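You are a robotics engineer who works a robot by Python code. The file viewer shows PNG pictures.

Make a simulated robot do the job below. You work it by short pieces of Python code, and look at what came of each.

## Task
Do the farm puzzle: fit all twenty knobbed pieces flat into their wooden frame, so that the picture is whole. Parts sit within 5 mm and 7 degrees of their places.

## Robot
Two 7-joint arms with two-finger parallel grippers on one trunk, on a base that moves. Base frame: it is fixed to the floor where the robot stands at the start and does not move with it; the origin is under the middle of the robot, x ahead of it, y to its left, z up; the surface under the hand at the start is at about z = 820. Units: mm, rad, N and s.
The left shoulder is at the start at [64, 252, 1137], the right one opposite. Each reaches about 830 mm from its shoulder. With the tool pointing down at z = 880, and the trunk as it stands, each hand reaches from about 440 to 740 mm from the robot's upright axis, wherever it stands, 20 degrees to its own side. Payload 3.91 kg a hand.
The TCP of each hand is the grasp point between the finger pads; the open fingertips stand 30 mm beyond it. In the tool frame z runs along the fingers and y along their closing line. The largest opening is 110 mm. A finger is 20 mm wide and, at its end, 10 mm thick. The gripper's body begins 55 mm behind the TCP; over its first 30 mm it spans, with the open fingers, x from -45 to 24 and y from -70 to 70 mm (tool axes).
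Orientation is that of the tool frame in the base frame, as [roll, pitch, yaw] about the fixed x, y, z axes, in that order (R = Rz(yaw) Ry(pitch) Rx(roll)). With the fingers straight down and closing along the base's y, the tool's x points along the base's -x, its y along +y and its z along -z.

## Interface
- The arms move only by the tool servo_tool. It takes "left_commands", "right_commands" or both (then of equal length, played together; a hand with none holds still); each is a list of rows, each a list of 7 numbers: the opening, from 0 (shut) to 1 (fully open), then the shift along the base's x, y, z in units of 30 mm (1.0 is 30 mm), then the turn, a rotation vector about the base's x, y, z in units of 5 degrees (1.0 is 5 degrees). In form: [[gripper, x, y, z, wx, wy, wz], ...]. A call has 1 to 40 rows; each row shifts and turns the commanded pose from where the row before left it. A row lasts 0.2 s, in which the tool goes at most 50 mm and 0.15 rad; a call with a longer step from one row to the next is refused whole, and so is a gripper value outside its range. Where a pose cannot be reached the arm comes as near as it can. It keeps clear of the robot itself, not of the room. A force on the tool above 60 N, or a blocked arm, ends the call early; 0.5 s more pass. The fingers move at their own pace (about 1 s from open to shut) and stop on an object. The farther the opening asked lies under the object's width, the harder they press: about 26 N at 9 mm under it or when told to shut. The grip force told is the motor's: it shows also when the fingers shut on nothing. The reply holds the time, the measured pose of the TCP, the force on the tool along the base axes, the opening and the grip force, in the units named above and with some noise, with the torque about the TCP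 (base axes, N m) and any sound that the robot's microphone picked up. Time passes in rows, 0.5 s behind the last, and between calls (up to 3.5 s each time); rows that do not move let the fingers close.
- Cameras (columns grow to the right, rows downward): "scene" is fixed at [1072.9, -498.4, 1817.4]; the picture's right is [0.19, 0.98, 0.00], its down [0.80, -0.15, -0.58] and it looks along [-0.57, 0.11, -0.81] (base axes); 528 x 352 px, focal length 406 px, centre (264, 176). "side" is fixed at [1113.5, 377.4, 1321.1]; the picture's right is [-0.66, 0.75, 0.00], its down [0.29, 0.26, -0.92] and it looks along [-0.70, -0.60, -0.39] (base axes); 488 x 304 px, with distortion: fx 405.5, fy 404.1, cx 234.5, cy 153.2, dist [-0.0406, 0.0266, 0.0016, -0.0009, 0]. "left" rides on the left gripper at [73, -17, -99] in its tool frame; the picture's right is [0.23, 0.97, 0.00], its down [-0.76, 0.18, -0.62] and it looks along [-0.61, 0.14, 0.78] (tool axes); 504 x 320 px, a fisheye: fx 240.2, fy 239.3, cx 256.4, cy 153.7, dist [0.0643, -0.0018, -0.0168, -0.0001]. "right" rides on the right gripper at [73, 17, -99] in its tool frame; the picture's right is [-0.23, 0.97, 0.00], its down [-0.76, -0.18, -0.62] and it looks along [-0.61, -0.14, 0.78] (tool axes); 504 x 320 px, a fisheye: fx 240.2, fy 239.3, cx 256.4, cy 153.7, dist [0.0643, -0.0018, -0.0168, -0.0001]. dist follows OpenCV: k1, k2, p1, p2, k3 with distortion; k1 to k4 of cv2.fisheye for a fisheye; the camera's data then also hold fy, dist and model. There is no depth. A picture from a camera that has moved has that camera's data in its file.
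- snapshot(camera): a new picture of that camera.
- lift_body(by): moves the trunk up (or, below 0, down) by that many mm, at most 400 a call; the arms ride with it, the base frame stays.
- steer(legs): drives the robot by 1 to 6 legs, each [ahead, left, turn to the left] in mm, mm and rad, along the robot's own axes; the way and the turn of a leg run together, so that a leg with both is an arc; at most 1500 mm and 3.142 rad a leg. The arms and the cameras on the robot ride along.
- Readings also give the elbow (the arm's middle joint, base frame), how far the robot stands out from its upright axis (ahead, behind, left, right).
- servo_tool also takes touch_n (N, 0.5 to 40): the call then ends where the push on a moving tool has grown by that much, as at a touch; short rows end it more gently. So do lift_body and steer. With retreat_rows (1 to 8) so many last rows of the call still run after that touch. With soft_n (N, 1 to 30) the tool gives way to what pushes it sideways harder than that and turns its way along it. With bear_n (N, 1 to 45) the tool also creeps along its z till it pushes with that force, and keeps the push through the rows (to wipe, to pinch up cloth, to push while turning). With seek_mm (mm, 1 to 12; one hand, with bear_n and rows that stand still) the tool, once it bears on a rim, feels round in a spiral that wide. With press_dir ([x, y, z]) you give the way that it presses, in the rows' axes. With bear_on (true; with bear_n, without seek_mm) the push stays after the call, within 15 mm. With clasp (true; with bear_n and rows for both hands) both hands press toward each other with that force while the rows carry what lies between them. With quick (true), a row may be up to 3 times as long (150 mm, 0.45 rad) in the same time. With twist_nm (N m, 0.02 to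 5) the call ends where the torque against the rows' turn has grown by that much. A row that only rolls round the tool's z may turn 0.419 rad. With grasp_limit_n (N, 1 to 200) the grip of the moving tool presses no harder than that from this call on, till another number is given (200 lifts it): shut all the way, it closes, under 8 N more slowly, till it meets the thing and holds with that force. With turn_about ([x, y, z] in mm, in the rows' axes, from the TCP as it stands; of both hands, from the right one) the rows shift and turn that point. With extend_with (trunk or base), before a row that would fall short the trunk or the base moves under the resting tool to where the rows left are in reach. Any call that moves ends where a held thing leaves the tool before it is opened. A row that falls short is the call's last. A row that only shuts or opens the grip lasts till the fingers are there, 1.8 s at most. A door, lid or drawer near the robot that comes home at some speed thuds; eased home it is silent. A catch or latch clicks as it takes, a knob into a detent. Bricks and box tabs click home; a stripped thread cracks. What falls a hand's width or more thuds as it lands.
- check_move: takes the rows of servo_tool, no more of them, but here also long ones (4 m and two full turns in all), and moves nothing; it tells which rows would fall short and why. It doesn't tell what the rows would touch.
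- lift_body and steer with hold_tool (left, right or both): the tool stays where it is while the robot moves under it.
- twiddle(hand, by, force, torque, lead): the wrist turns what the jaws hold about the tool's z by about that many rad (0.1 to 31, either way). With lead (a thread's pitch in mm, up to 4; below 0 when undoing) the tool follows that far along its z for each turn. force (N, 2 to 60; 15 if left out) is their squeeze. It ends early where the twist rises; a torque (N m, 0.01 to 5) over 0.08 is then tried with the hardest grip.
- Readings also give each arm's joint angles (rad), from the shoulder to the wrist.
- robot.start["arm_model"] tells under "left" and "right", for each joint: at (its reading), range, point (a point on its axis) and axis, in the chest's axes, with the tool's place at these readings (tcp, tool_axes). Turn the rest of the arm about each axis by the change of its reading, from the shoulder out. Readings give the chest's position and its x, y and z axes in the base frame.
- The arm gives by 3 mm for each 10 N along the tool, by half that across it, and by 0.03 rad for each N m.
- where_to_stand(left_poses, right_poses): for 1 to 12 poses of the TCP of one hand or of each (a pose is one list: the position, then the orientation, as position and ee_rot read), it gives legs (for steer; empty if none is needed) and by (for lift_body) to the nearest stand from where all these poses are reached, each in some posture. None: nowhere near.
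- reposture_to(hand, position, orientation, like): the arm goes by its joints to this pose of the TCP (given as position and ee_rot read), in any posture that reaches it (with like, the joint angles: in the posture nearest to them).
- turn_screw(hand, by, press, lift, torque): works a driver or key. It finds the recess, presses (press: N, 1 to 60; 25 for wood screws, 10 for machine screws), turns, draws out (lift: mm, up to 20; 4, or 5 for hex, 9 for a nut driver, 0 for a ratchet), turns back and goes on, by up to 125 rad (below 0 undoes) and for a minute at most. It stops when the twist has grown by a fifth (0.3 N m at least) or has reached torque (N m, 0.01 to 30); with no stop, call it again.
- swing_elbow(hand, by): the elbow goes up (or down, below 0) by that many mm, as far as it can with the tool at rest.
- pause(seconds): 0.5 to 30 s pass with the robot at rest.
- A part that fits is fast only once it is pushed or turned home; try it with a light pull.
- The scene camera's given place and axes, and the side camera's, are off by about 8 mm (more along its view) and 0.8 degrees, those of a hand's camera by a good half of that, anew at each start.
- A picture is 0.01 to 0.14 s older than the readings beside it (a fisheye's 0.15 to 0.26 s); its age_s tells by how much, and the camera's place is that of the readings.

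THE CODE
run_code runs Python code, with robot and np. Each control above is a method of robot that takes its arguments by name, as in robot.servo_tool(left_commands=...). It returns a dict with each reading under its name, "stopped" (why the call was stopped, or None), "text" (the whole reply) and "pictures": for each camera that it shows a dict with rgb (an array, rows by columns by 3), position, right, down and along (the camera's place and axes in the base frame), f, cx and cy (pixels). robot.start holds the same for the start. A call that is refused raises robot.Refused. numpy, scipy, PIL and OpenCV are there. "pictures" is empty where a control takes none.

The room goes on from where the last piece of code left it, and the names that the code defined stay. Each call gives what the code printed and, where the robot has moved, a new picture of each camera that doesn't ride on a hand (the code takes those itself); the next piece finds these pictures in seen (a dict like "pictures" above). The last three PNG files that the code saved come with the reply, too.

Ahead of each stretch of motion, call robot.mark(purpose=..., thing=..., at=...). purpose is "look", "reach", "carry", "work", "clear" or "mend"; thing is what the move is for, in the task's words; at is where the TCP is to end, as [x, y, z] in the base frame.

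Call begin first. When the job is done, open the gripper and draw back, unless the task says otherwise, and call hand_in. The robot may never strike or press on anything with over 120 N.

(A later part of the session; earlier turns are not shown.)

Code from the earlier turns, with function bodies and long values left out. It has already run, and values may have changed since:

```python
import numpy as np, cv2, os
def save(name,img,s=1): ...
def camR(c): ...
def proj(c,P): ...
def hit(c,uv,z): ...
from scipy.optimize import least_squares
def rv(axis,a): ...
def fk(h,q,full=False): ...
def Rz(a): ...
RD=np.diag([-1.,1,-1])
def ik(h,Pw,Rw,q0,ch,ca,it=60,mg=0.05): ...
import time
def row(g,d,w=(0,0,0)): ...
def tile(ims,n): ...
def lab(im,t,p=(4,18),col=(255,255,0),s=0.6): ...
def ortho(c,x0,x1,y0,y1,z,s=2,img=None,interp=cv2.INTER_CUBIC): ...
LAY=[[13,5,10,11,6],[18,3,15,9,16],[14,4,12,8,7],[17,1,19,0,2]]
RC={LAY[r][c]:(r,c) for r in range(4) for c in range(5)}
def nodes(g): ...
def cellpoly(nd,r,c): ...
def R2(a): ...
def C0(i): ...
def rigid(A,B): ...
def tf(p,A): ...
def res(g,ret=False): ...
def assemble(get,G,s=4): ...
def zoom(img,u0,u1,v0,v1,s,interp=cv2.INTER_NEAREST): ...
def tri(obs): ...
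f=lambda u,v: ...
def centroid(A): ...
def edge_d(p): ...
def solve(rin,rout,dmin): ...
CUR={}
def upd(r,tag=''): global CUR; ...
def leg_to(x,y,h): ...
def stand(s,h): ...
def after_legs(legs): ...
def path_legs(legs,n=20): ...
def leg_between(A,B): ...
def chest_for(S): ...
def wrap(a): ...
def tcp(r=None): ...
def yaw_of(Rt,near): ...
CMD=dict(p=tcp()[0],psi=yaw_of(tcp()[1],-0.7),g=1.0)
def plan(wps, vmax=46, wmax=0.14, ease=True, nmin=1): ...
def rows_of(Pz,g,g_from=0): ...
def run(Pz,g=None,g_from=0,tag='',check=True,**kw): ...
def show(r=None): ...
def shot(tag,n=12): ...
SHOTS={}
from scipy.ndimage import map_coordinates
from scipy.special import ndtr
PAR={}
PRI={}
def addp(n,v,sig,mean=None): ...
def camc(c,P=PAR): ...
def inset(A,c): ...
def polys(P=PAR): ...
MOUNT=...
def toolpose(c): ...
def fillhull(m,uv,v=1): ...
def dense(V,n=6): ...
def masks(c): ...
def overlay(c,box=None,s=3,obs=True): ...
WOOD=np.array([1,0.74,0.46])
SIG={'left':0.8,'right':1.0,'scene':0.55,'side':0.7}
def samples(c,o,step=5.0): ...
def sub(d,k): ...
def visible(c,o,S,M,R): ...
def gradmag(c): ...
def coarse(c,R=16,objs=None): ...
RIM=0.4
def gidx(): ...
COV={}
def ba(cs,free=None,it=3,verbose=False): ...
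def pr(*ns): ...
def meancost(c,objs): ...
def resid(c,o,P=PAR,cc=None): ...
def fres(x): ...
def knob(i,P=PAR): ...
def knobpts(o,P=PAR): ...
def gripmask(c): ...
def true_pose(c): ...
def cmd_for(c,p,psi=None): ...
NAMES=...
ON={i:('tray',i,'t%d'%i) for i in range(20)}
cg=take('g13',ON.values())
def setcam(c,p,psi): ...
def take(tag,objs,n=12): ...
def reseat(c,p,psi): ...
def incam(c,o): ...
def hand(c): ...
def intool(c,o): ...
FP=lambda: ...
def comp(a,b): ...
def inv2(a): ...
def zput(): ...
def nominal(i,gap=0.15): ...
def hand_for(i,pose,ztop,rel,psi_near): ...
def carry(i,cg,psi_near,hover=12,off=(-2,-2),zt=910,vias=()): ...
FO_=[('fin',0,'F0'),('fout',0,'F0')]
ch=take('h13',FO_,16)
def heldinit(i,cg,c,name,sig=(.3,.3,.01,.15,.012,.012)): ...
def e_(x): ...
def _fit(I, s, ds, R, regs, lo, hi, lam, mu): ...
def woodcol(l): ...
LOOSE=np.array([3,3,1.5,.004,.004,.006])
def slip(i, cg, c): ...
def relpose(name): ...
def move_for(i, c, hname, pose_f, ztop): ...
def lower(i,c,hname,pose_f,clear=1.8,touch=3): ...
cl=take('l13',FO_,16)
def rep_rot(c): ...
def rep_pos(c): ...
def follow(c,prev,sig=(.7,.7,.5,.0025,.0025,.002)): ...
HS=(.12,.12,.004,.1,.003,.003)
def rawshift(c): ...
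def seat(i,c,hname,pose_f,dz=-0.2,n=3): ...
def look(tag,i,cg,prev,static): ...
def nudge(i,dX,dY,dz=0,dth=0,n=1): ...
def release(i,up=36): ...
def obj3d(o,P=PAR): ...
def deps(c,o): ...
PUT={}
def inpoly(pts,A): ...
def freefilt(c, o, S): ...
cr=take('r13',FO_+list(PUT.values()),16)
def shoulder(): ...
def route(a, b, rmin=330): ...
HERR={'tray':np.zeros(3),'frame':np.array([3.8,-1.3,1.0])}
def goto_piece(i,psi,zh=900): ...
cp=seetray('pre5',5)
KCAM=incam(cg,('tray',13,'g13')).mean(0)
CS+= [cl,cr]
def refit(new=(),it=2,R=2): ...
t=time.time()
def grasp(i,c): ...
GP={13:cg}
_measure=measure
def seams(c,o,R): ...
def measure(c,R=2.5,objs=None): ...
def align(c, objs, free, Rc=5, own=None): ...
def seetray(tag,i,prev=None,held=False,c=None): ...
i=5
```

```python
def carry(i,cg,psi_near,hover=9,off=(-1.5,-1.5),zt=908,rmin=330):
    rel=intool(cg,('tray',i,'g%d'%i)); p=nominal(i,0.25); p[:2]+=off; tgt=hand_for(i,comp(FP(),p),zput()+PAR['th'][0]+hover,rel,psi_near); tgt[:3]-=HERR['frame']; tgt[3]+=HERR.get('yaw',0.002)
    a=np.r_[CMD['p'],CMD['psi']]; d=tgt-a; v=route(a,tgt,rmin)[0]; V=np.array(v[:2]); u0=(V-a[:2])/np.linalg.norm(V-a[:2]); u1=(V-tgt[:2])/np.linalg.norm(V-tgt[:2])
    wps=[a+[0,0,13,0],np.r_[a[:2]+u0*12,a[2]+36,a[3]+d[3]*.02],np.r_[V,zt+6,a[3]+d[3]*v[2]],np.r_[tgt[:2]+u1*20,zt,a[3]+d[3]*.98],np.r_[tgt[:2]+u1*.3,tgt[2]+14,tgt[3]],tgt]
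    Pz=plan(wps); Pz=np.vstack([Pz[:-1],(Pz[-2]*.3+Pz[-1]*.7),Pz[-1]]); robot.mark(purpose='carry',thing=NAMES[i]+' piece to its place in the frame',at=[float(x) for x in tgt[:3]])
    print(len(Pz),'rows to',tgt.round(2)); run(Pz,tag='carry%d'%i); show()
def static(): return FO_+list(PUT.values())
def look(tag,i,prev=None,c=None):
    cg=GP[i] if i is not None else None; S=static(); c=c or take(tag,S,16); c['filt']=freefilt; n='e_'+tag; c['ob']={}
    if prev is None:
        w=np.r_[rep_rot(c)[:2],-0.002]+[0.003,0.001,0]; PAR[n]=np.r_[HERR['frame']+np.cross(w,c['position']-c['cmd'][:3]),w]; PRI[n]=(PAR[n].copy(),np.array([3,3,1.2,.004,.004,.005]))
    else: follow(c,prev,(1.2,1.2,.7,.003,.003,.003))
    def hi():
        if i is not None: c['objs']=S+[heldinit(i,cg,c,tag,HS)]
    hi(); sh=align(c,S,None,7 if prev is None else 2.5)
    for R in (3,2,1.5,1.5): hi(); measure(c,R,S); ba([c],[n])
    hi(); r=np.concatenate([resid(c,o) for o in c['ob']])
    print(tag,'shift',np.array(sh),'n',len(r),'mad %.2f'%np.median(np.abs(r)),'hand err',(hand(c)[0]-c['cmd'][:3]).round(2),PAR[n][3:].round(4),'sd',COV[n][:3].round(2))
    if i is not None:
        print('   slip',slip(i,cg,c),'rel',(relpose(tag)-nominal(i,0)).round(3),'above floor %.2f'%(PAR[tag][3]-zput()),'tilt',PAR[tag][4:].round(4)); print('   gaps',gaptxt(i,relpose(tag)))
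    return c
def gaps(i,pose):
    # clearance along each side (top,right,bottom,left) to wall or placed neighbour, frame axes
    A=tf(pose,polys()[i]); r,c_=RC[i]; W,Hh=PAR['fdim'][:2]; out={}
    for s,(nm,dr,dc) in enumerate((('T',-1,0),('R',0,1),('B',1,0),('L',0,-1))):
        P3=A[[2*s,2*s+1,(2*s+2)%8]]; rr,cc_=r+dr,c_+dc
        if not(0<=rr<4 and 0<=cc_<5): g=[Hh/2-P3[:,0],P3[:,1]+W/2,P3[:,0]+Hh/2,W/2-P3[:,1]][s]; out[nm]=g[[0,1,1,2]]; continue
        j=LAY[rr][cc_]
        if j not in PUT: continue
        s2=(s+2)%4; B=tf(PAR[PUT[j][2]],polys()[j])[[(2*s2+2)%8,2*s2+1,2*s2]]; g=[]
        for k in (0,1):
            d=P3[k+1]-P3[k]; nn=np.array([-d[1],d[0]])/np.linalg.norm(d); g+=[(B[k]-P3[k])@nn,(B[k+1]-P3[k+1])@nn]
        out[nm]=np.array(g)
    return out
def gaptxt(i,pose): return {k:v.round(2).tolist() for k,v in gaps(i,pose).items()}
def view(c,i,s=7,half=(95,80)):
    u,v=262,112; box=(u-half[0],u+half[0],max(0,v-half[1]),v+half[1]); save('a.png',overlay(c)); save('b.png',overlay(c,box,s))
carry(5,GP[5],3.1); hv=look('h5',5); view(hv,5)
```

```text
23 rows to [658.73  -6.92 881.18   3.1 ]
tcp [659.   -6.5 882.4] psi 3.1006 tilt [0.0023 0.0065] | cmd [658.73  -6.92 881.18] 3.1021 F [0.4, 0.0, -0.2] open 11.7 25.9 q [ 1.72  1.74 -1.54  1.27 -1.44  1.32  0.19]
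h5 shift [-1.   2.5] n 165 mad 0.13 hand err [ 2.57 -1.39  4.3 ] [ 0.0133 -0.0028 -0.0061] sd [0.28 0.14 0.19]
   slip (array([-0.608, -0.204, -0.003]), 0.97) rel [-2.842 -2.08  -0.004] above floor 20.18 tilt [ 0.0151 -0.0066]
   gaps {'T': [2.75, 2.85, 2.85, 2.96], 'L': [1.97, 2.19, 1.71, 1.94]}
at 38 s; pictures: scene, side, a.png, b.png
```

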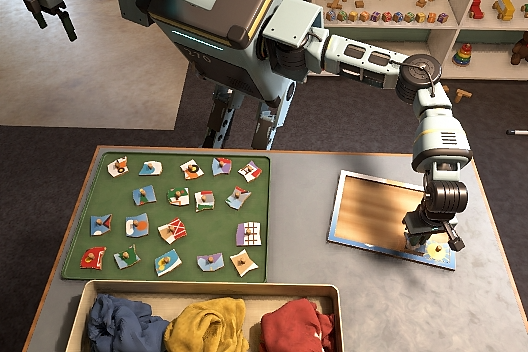

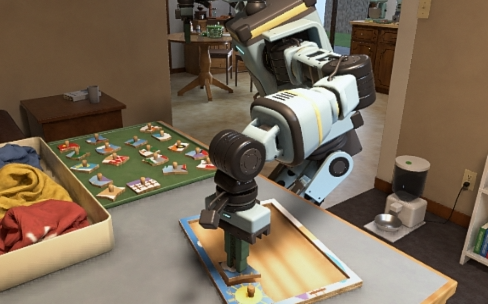

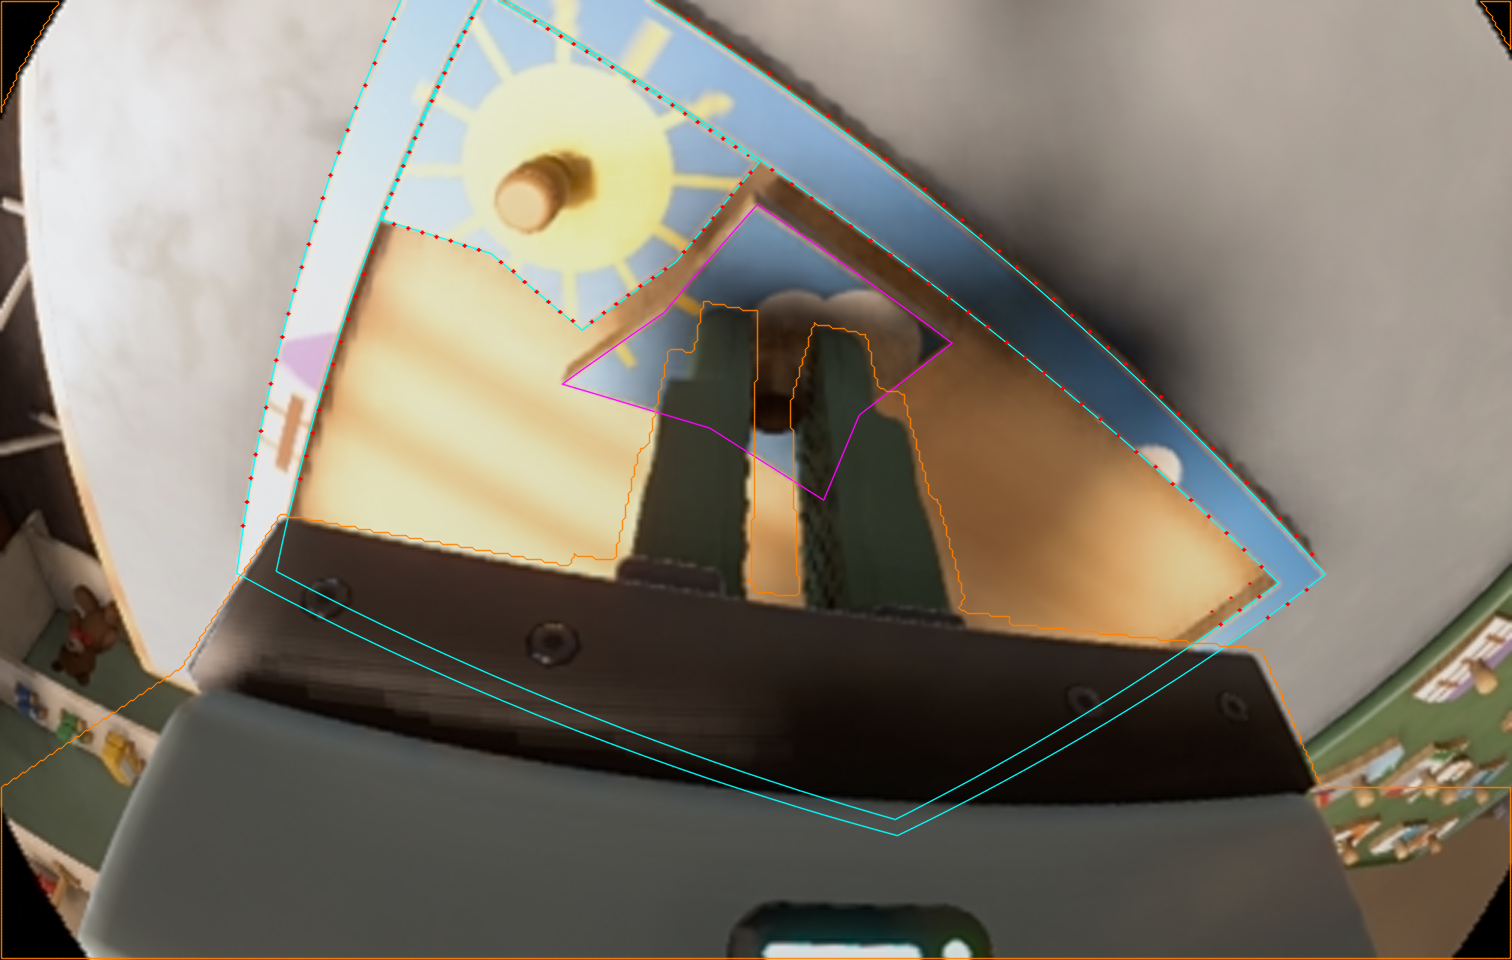

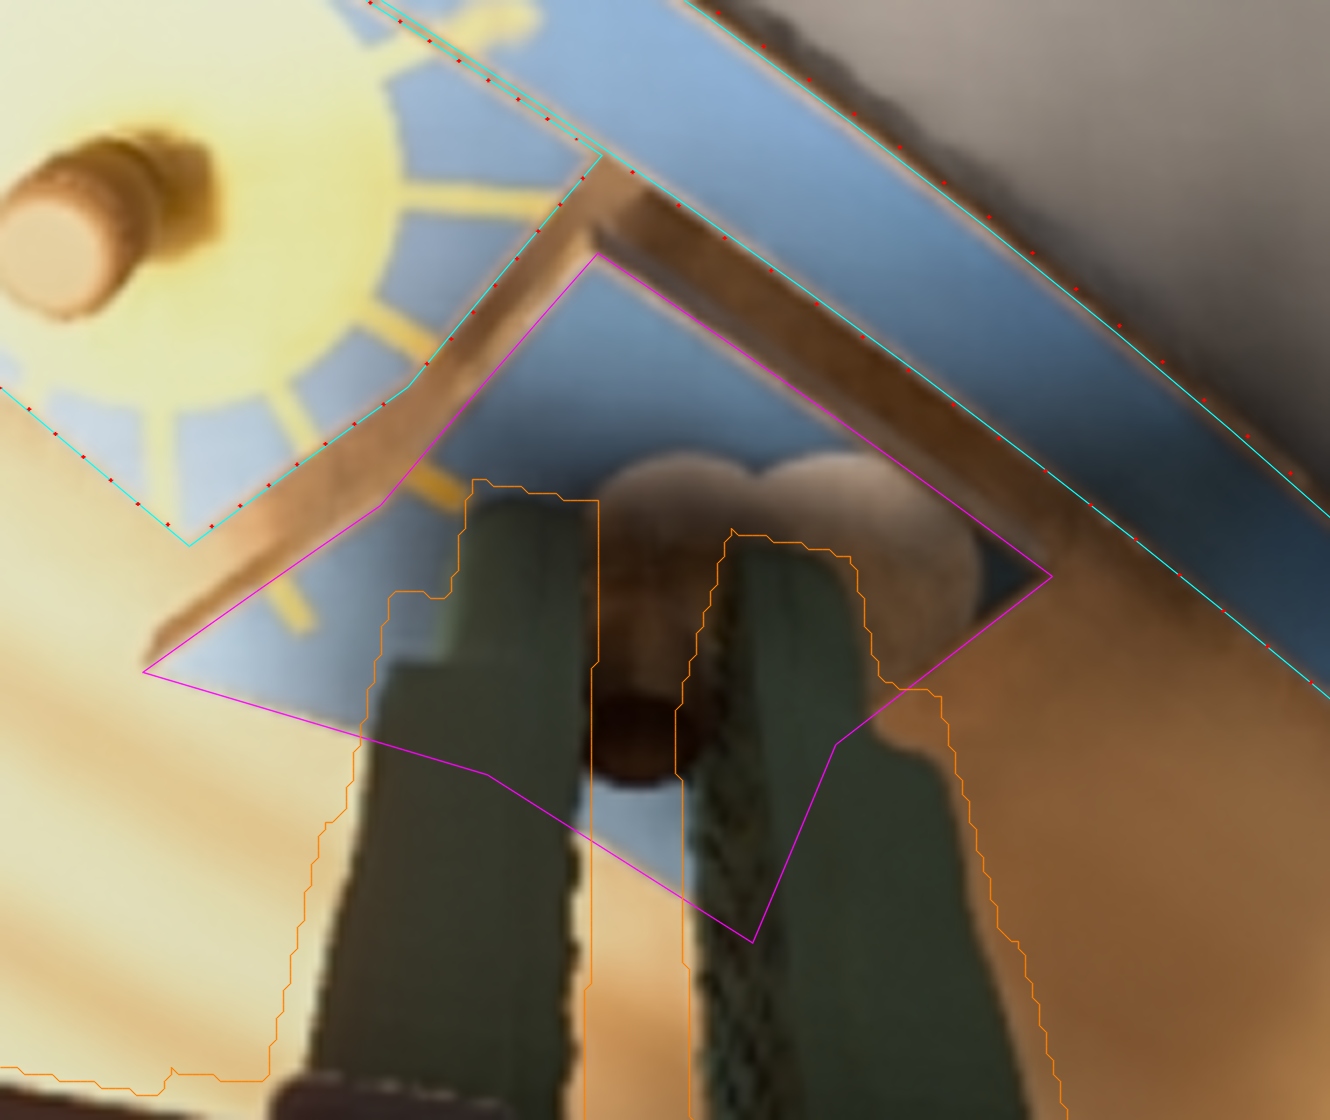

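```python
def slip(i,cg,c,ret=False):
    cc=camc(cg); V,dn=obj3d(('tray',i,'g%d'%i)); m=np.zeros((320,504),np.uint8); cv2.fillPoly(m,[np.round(proj(cc,dense(V))*8).astype(np.int32)],1,shift=3)
    m=cv2.erode(m,np.ones((7,7),np.uint8))&(1-cv2.dilate(masks(cg)[0],np.ones((5,5),np.uint8)))
    def ft(I):
        I=np.log(cv2.GaussianBlur(np.asarray(I,np.float32),(0,0),0.8)+12); return I-I.mean(2,keepdims=True)
    A=ft(cg['rgb']);B=ft(c['rgb']); hp=lambda I:I-cv2.GaussianBlur(I,(0,0),2); A=hp(A);B=hp(B)
    v,u=np.nonzero(m); gx=(cv2.Sobel(A,cv2.CV_32F,1,0)/8)[v,u]; gy=(cv2.Sobel(A,cv2.CV_32F,0,1)/8)[v,u]; uc,vc=u.mean(),v.mean(); x=np.zeros(3)
    for _ in range(8):
        uu=u+x[0]-x[2]*(v-vc); vv=v+x[1]+x[2]*(u-uc); Bs=np.stack([map_coordinates(B[...,k],[vv,uu],order=1) for k in range(3)],1); a=A[v,u]; g=(a*Bs).sum()/(Bs*Bs).sum()
        J=np.stack([gx,gy,-gx*(v-vc)[:,None]+gy*(u-uc)[:,None]],-1).reshape(-1,3); Lm=np.diag([2e-3,2e-3,10]); x-=np.linalg.solve(J.T@J+Lm,J.T@(g*Bs-a).ravel()+Lm@x)
    co=float(np.corrcoef(a.ravel(),Bs.ravel())[0,1])
    return (x,np.array([uc,vc]),co) if ret else (x.round(3),round(co,2))
def heldfit(i,c):
    tag=c['tag']; cg=GP[i]; o=heldinit(i,cg,c,tag,(.25,.25,.005,.1,.003,.003)); x,uv,co=slip(i,cg,c,True); p0=PAR[tag].copy()
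    if co>0.6:
        cc=camc(c); a=hit(cc,uv,p0[3]); b=hit(cc,uv+x[:2],p0[3]); PAR[tag][:2]+=(b-a)[:2]; PRI[tag][0][:2]+=(b-a)[:2]; PRI[tag][1][:2]=0.12 if co>0.85 else 0.2
    p1=PAR[tag].copy()
    for R in (1.5,1.25): measure(c,R,[o]); ba([c],[tag])
    r=resid(c,o); c['hob']=c['ob'].pop(o)
    print('   held: texture',(p1-p0)[:2].round(2),'corr %.2f'%co,'edges',(PAR[tag]-p1)[:4].round(3),'n',len(r),'mad %.2f'%np.median(np.abs(r)))
def look(tag,i,prev=None,c=None):
    cg=GP[i] if i is not None else None; S=static(); c=c or take(tag,S,16); c['filt']=freefilt; n='e_'+tag; c['ob']={}
    if prev is None:
        w=np.r_[rep_rot(c)[:2],-0.002]+[0.004,0.001,0]; PAR[n]=np.r_[HERR['frame']+np.cross(w,c['position']-c['cmd'][:3]),w]; PRI[n]=(PAR[n].copy(),np.array([3,3,1.5,.004,.004,.005]))
    else: follow(c,prev,(1.2,1.2,.7,.003,.003,.003))
    def hi():
        if i is not None: c['objs']=S+[heldinit(i,cg,c,tag,HS)]
    hi(); sh=align(c,S,None,7 if prev is None else 2.5)
    for R in (3,2,1.5,1.5): hi(); measure(c,R,S); ba([c],[n])
    hi(); r=np.concatenate([resid(c,o) for o in c['ob']])
    print(tag,'shift',np.array(sh),'n',len(r),'mad %.2f'%np.median(np.abs(r)),'hand err',(hand(c)[0]-c['cmd'][:3]).round(2),PAR[n][3:].round(4),'sd',COV[n][:3].round(2))
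    if i is not None:
        heldfit(i,c); print('   rel',(relpose(tag)-nominal(i,0)).round(3),'above floor %.2f'%(PAR[tag][3]-zput()),'tilt',PAR[tag][4:].round(4),'gaps',gaptxt(i,relpose(tag)))
    return c
hv=look('h5',5,None,hv)
upd(robot.pause(seconds=0.8)); show(); hv2=look('h5b',5,hv)
```

```text
h5 shift [-1.   2.5] n 165 mad 0.13 hand err [ 2.56 -1.4   4.32] [ 0.0133 -0.0031 -0.0062] sd [0.28 0.14 0.19]
   held: texture [0.06 0.37] corr 0.97 edges [ 0.072 -0.148  0.001 -0.013] n 44 mad 0.19
   rel [-2.823 -1.826 -0.004] above floor 20.18 tilt [ 0.0146 -0.007 ] gaps {'T': [2.74, 2.83, 2.83, 2.92], 'L': [1.75, 1.96, 1.46, 1.67]}
tcp [659.   -6.4 882.6] psi 3.0996 tilt [-0.0011 -0.0035] | cmd [658.73  -6.92 881.18] 3.1021 F [0.4, 0.3, -0.5] open 11.7 25.8 q [ 1.72  1.74 -1.54  1.27 -1.43  1.32  0.18]
h5b shift [0.5 0. ] n 164 mad 0.15 hand err [ 2.56 -0.84  1.27] [ 0.0039 -0.0052 -0.0058] sd [0.25 0.14 0.17]
   held: texture [0.06 0.38] corr 0.97 edges [ 0.066 -0.121  0.    -0.011] n 45 mad 0.20
   rel [-2.889 -1.548 -0.003] above floor 17.14 tilt [ 0.0051 -0.009 ] gaps {'T': [2.81, 2.9, 2.9, 2.98], 'L': [1.51, 1.72, 1.19, 1.39]}
at 39 s; pictures: scene, side
```

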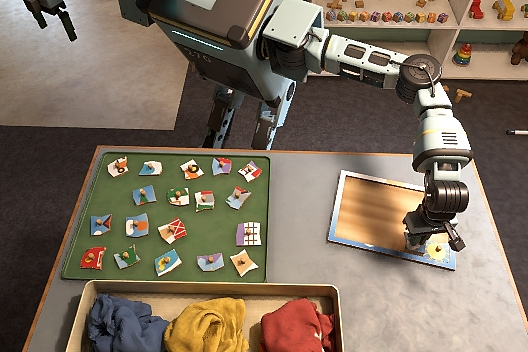

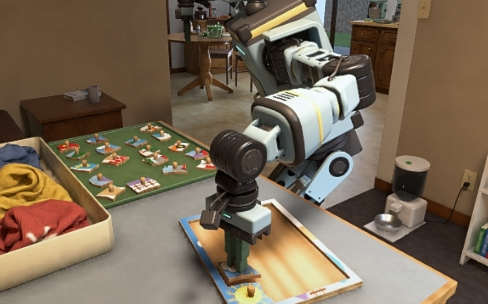

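```python
def run(Pz,g=None,g_from=0,tag='',check=True,still=0,**kw):
    Pz=np.vstack([Pz]+[Pz[-1]]*still); g=CMD['g'] if g is None else g; rows=rows_of(Pz,g,g_from)
    if check:
        t=robot.check_move(left_commands=rows)['text']
        if not t.startswith('every row'): raise RuntimeError(t)
    r=upd(robot.servo_tool(left_commands=rows,**kw),tag)
    if r['stopped'] or 'short' in r['text']:
        P,Rt=tcp(); CMD.update(p=P,psi=yaw_of(Rt,Pz[-1][3]),g=g); print('NOTE',r['stopped'],r['text'].split('chest axes')[1].split('\n',1)[1:])
    else: CMD.update(p=Pz[-1][:3].copy(),psi=float(Pz[-1][3]),g=g)
    return r
def target(i,g,gl=None):
    gl=g if gl is None else gl
    def e(p):
        G_=gaps(i,p); return np.r_[(G_['T']-g)/.2,(G_['L']-gl)/.2,np.minimum(G_['T']-g,0)/.12,np.minimum(G_['L']-gl,0)/.12,p[2]/.003]
    return least_squares(e,nominal(i,0.25),x_scale=[1,1,.02]).x
def entry(i,want=1.3):
    # clear of top and left by `want`, or midway where the far side is closed too
    G_=gaps(i,target(i,0.0)); g=min(want,G_['B'].min()/2) if 'B' in G_ and RC[i][0]==3 else want; gl=min(want,G_['R'].min()/2) if 'R' in G_ and RC[i][1]==4 else want
    p=target(i,g,gl); print('   entry gaps',gaptxt(i,p)); return p
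def lower(i,c,pose_f,clear=1.8,touch=3):
    th=PAR['th'][0]; hname=c['tag']; a=move_for(i,c,hname,pose_f,zput()+th+2.5); b=move_for(i,c,hname,pose_f,zput()+clear)
    now=np.r_[CMD['p'],CMD['psi']]; Pz=[]
    if now[2]>a[2]:
        n=max(2,int(np.ceil(np.linalg.norm((a-now)[:3])/3.5)))
        for k in range(1,n+1):
            u=k/n; p=now+(a-now)*min(1,1-(1-u)**2); p[2]=now[2]+(a[2]-now[2])*u; Pz.append(p)
    else: a[2]=now[2]; Pz+=[a,a]
    m=max(1,int(np.ceil((a[2]-b[2])/2.2))); Pz+=[a+(b-a)*k/m for k in range(1,m+1)]
    robot.mark(purpose='carry',thing=NAMES[i]+' piece down into its place',at=[float(v) for v in b[:3]])
    r=run(np.array(Pz),tag='lower%d'%i,touch_n=touch,still=2); show(); return r
def seat(i,c,pose_f,dz=0.0,n=3):
    b=move_for(i,c,c['tag'],pose_f,zput()+dz); now=np.r_[CMD['p'],CMD['psi']]; Pz=[]; print('   seat step',R2(-FP()[2])@(b-now)[:2],(b-now)[2:].round(4))
    for k in range(1,n+1):
        u=k/n; p=now+(b-now)*min(1,k/(n-1)); p[2]=now[2]+(b[2]-now[2])*u**2; Pz.append(p)
    robot.mark(purpose='work',thing=NAMES[i]+' piece, pushed home against its neighbours',at=[float(v) for v in b[:3]])
    r=run(np.array(Pz),tag='seat%d'%i,still=3); show(); F=np.array(r['left_mean force']); print('   force in frame axes',(R2(-FP()[2])@F[:2]).round(1),F[2],'torque',r['left_wrist_torque']); return r
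r=lower(5,hv2,entry(5)); lw=look('l5',5,hv2)
if not r['stopped'] and PAR['l5'][3]-zput()<3.5:
    seat(5,lw,target(5,-0.3)); se=look('s5',5,lw); view(se,5)
else: view(lw,5)
```

```text
entry gaps {'T': [1.3, 1.3, 1.3, 1.3], 'L': [1.3, 1.4, 1.26, 1.36]}
tcp [660.1  -6.  865.3] psi 3.1096 tilt [-0.0011 -0.0016] | cmd [660.09  -7.75 865.84] 3.1057 F [0.8, -0.3, -0.1] open 11.7 26.1 q [ 1.7   1.72 -1.57  1.24 -1.41  1.27  0.18]
l5 shift [ 0.5 -0.5] n 144 mad 0.12 hand err [ 3.13 -0.7   0.42] [ 0.005  -0.0074 -0.0024] sd [0.23 0.17 0.19]
   held: texture [0.06 0.39] corr 0.97 edges [-0.365 -0.093  0.001 -0.01 ] n 48 mad 0.37
   rel [-1.191 -1.434  0.005] above floor 0.95 tilt [ 0.0043 -0.0125] gaps {'T': [1.29, 1.18, 1.18, 1.07], 'L': [1.17, 1.14, 0.98, 0.95]}
   seat step [1.45024425 1.02030805] [-0.9503 -0.0022]
tcp [660.6  -6.1 866.6] psi 3.1076 tilt [-0.0031 -0.0035] | cmd [661.84  -7.46 864.89] 3.1034 F [-2.7, 1.1, 1.2] open 11.7 26.1 q [ 1.7   1.72 -1.57  1.23 -1.4   1.27  0.17]
   force in frame axes [-2.2 -0.7] 1.77 torque [-0.01, 0.08, -0.09]
s5 shift [-1.5  0.5] n 144 mad 0.10 hand err [ 2.09 -1.02  1.05] [ 0.0044 -0.0047 -0.0024] sd [0.24 0.17 0.2 ]
   held: texture [0.06 0.35] corr 0.97 edges [-0.171 -0.157 -0.003 -0.012] n 27 mad 0.31
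   rel [-0.407 -1.212 -0.003] above floor 0.63 tilt [ 0.005 -0.01 ] gaps {'T': [0.35, 0.41, 0.41, 0.48], 'L': [0.41, 0.59, 0.67, 0.85]}
at 42 s; pictures: scene, side, a.png, b.png
```

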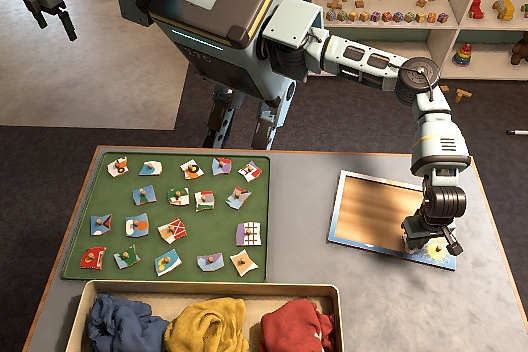

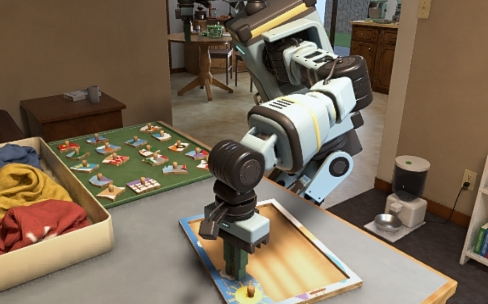

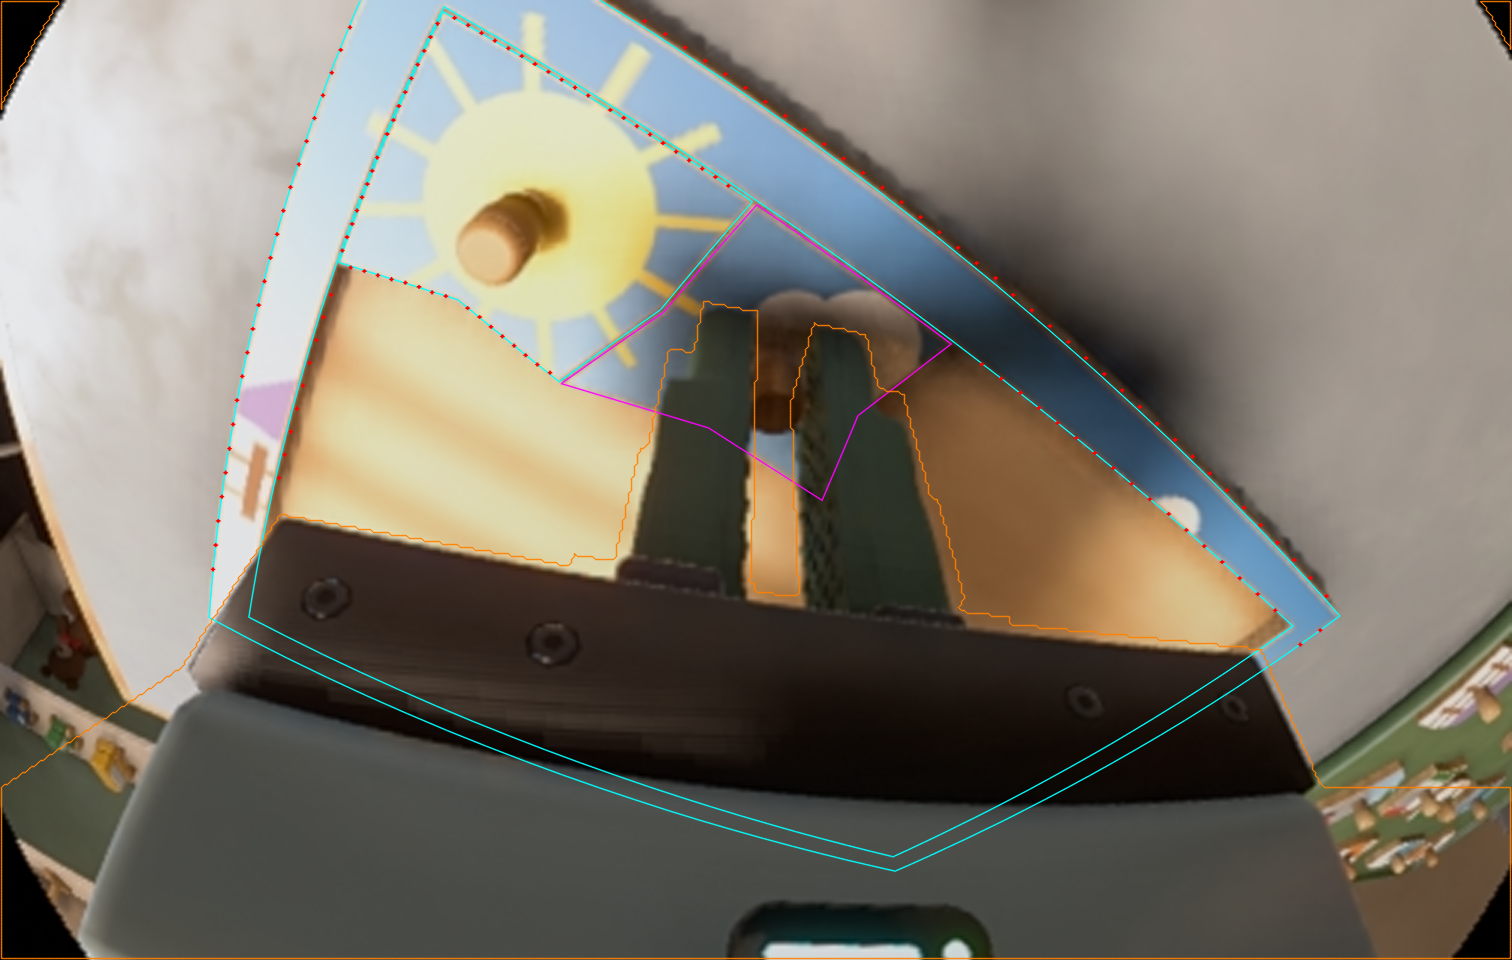

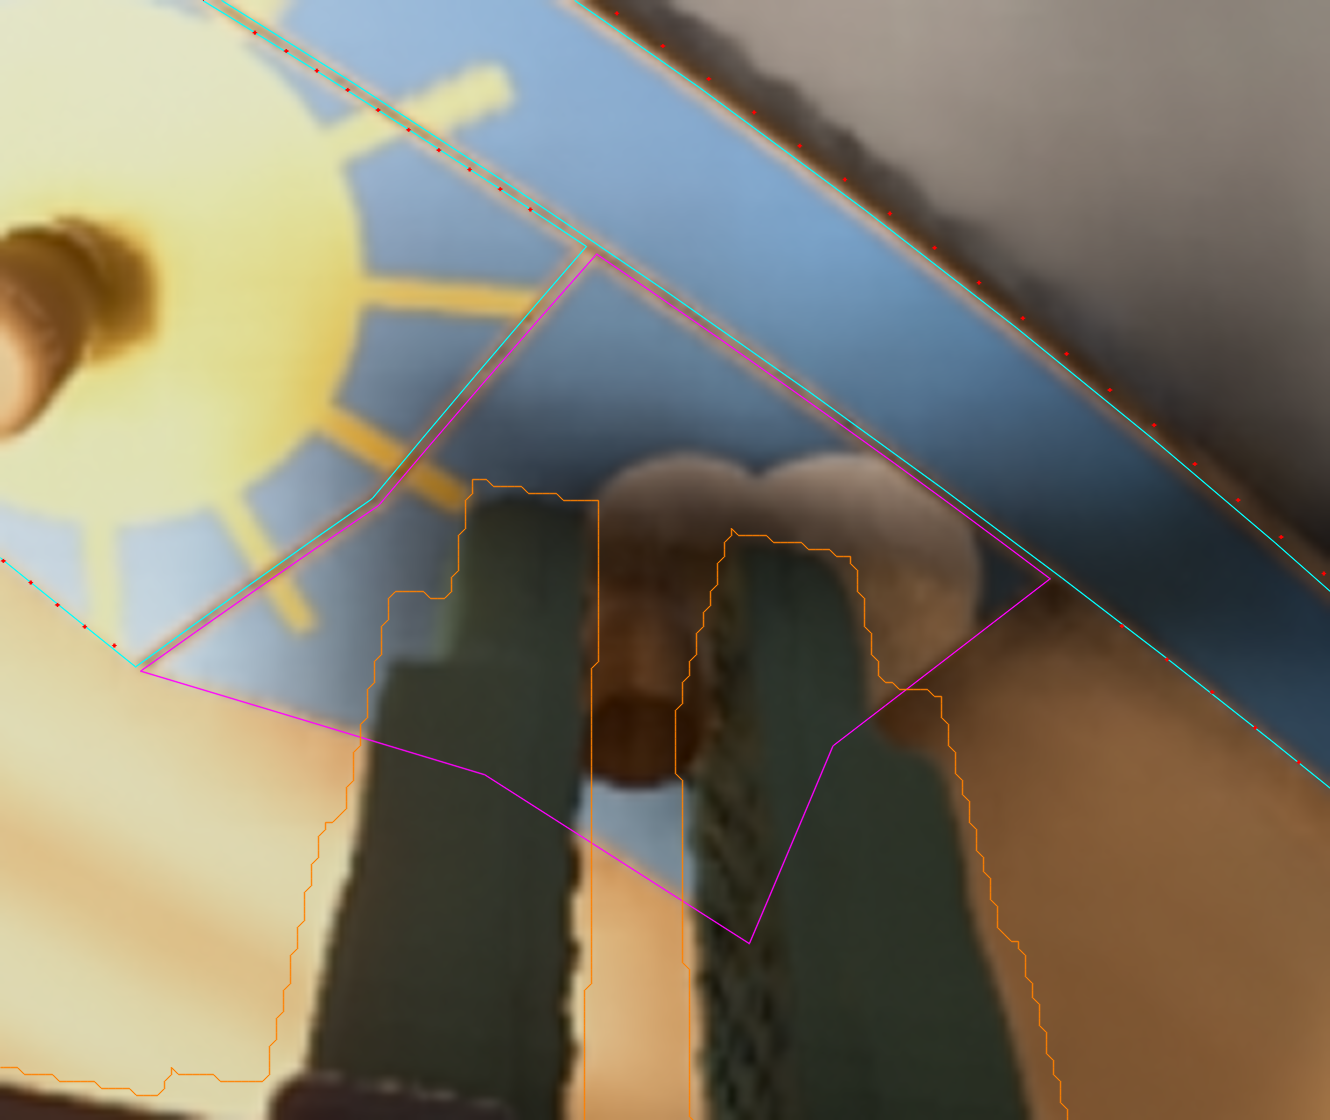

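```python
HREF={}
def heldfit(i,c,edges=True):
    tag=c['tag']; cg=GP[i]; o=heldinit(i,cg,c,tag,(.25,.25,.005,.1,.003,.003)); x,uv,co=slip(i,cg,c,True); p0=PAR[tag].copy(); Rp=R2(c['cmd'][3])
    if co>0.6:
        cc=camc(c); a=hit(cc,uv,p0[3]); b=hit(cc,uv+x[:2],p0[3]); PAR[tag][:2]+=(b-a)[:2]; PRI[tag][0][:2]+=(b-a)[:2]; PRI[tag][1][:2]=0.12 if co>0.85 else 0.2
    p1=PAR[tag].copy(); txt=''
    if edges:
        for R in (1.5,1.25): measure(c,R,[o]); ba([c],[tag])
        r=resid(c,o); c['hob']=c['ob'].pop(o); d=PAR[tag]-p1; HREF[i]=np.r_[Rp.T@d[:2],d[2]]; txt='edges %s n %d mad %.2f'%(d[:3].round(3),len(r),np.median(np.abs(r)))
    else: PAR[tag][:3]+=np.r_[Rp@HREF[i][:2],HREF[i][2]]
    print('   held: texture',(p1-p0)[:2].round(2),'corr %.2f'%co,txt)
def look(tag,i,prev=None,c=None):
    cg=GP[i] if i is not None else None; S=static(); c=c or take(tag,S,16); c['filt']=freefilt; n='e_'+tag; c['ob']={}
    if prev is None:
        w=np.r_[rep_rot(c)[:2],-0.003]+[0.002,-0.001,0]; PAR[n]=np.r_[HERR['frame']+np.cross(w,c['position']-c['cmd'][:3]),w]; PRI[n]=(PAR[n].copy(),np.array([3,3,1.5,.005,.005,.005]))
    else: follow(c,prev,(1.2,1.2,.7,.003,.003,.003))
    def hi():
        if i is not None: c['objs']=S+[heldinit(i,cg,c,tag,HS)]
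    hi(); sh=align(c,S,None,7 if prev is None else 2.5)
    for R in (3,2,1.5,1.5): hi(); measure(c,R,S); ba([c],[n])
    hi(); r=np.concatenate([resid(c,o) for o in c['ob']])
    print(tag,'shift',np.array(sh),'n',len(r),'mad %.2f'%np.median(np.abs(r)),'hand err',(hand(c)[0]-c['cmd'][:3]).round(2),PAR[n][3:].round(4),'sd',COV[n][:3].round(2))
    if i is not None:
        heldfit(i,c,edges=PAR[tag][3]-zput()>13 or i not in HREF); print('   rel',(relpose(tag)-nominal(i,0)).round(3),'above floor %.2f'%(PAR[tag][3]-zput()),'tilt',PAR[tag][4:].round(4),'gaps',gaptxt(i,relpose(tag)))
    return c
heldfit(5,hv2)
def release(i,up=36):
    now=np.r_[CMD['p'],CMD['psi']]; g=27/110; top=now+[0,0,up,0]
    CMD['g']=g; Pz=plan([top],vmax=22); rows=[row(g,(0,0,0))]+rows_of(np.vstack([Pz,Pz[-1]]),g)
    robot.mark(purpose='clear',thing=NAMES[i]+' piece, let go',at=[float(v) for v in top[:3]])
    r=upd(robot.servo_tool(left_commands=rows),'release%d'%i); CMD.update(p=top[:3].copy())
    if r['stopped']: print('STOPPED',r['text'])
def finish(i,se,hov):
    addp('p%d'%i,relpose(se['tag']),[.35,.35,.005]); PUT[i]=('put',i,'p%d'%i); release(i)
    c=look('r%d'%i,None,se); n='e_r%d'%i
    for R in (1.5,1.5): measure(c,R); ba([c],[n,'p%d'%i])
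    for c_ in (c,hov):
        PRI['e_'+c_['tag']]=(PAR['e_'+c_['tag']].copy(),LOOSE*2); CS.append(c_)
    refit([c],R=1.5); report(); return c
def report(ids=None):
    for j in (ids or list(PUT)[-3:]): print('  P%d'%j,(PAR[PUT[j][2]]-nominal(j,0)).round(3),gaptxt(j,PAR[PUT[j][2]]))
nudge(5,0.1,0.8,0.2); F=np.array(CUR['left_mean force']); print(R2(-FP()[2])@F[:2]); se=look('s5b',5,se)
rl=finish(5,se,hv2); view(rl,5)
```

```text
held: texture [0.06 0.38] corr 0.97 edges [ 0.066 -0.121  0.   ] n 45 mad 0.20
tcp [660.8  -6.  866.6] psi 3.1076 tilt [-0.0031 -0.0035] | cmd [662.28  -6.78 865.09] 3.1034 F [-3.5, -1.1, 1.9] open 11.7 26.6 q [ 1.7   1.72 -1.57  1.23 -1.4   1.27  0.17]
['left_mean force: [-3.09, -0.67, 2.15]', 'left_wrist_torque: [-0.01, 0.04, -0.01]', 'right_mean force: [-0.17, -0.41, -0.32]', 'right_wrist_torque: [0.02, -0.01, -0.02]']
[-2.50076391 -1.93472992]
s5b shift [-0.5 -0.5] n 145 mad 0.10 hand err [ 1.69 -1.64  0.89] [ 0.0034 -0.0059 -0.003 ] sd [0.23 0.17 0.2 ]
   held: texture [0.05 0.33] corr 0.97 
   rel [-1.510e-01 -1.044e+00  1.000e-03] above floor 0.67 tilt [ 0.0052 -0.0096] gaps {'T': [0.17, 0.15, 0.15, 0.13], 'L': [0.31, 0.39, 0.5, 0.58]}
r5 shift [1.  0.5] n 191 mad 0.13 hand err [ 2.62 -0.81 -0.12] [ 0.0039 -0.0083 -0.0027] sd [0.28 0.17 0.19]
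slack W 3.31 H 3.72 fdim [300.15 212.85  15.6   15.19] fz [833.07   7.51  13.12] ztray 829.94 th 7.91 ins 0.16 G [298.46 210.42] mount [-1.45 -0.29 -0.59] [('r5', 0.08)]
  P13 [-0.678 -0.615  0.001] {'T': [0.72, 0.67, 0.67, 0.63], 'R': [0.67, 0.62, 0.58, 0.53], 'L': [0.66, 0.62, 0.62, 0.58]}
  P5 [-0.544 -1.25  -0.   ] {'T': [0.54, 0.54, 0.54, 0.55], 'L': [0.53, 0.58, 0.62, 0.67]}
at 45 s; pictures: scene, side, a.png, b.png
```

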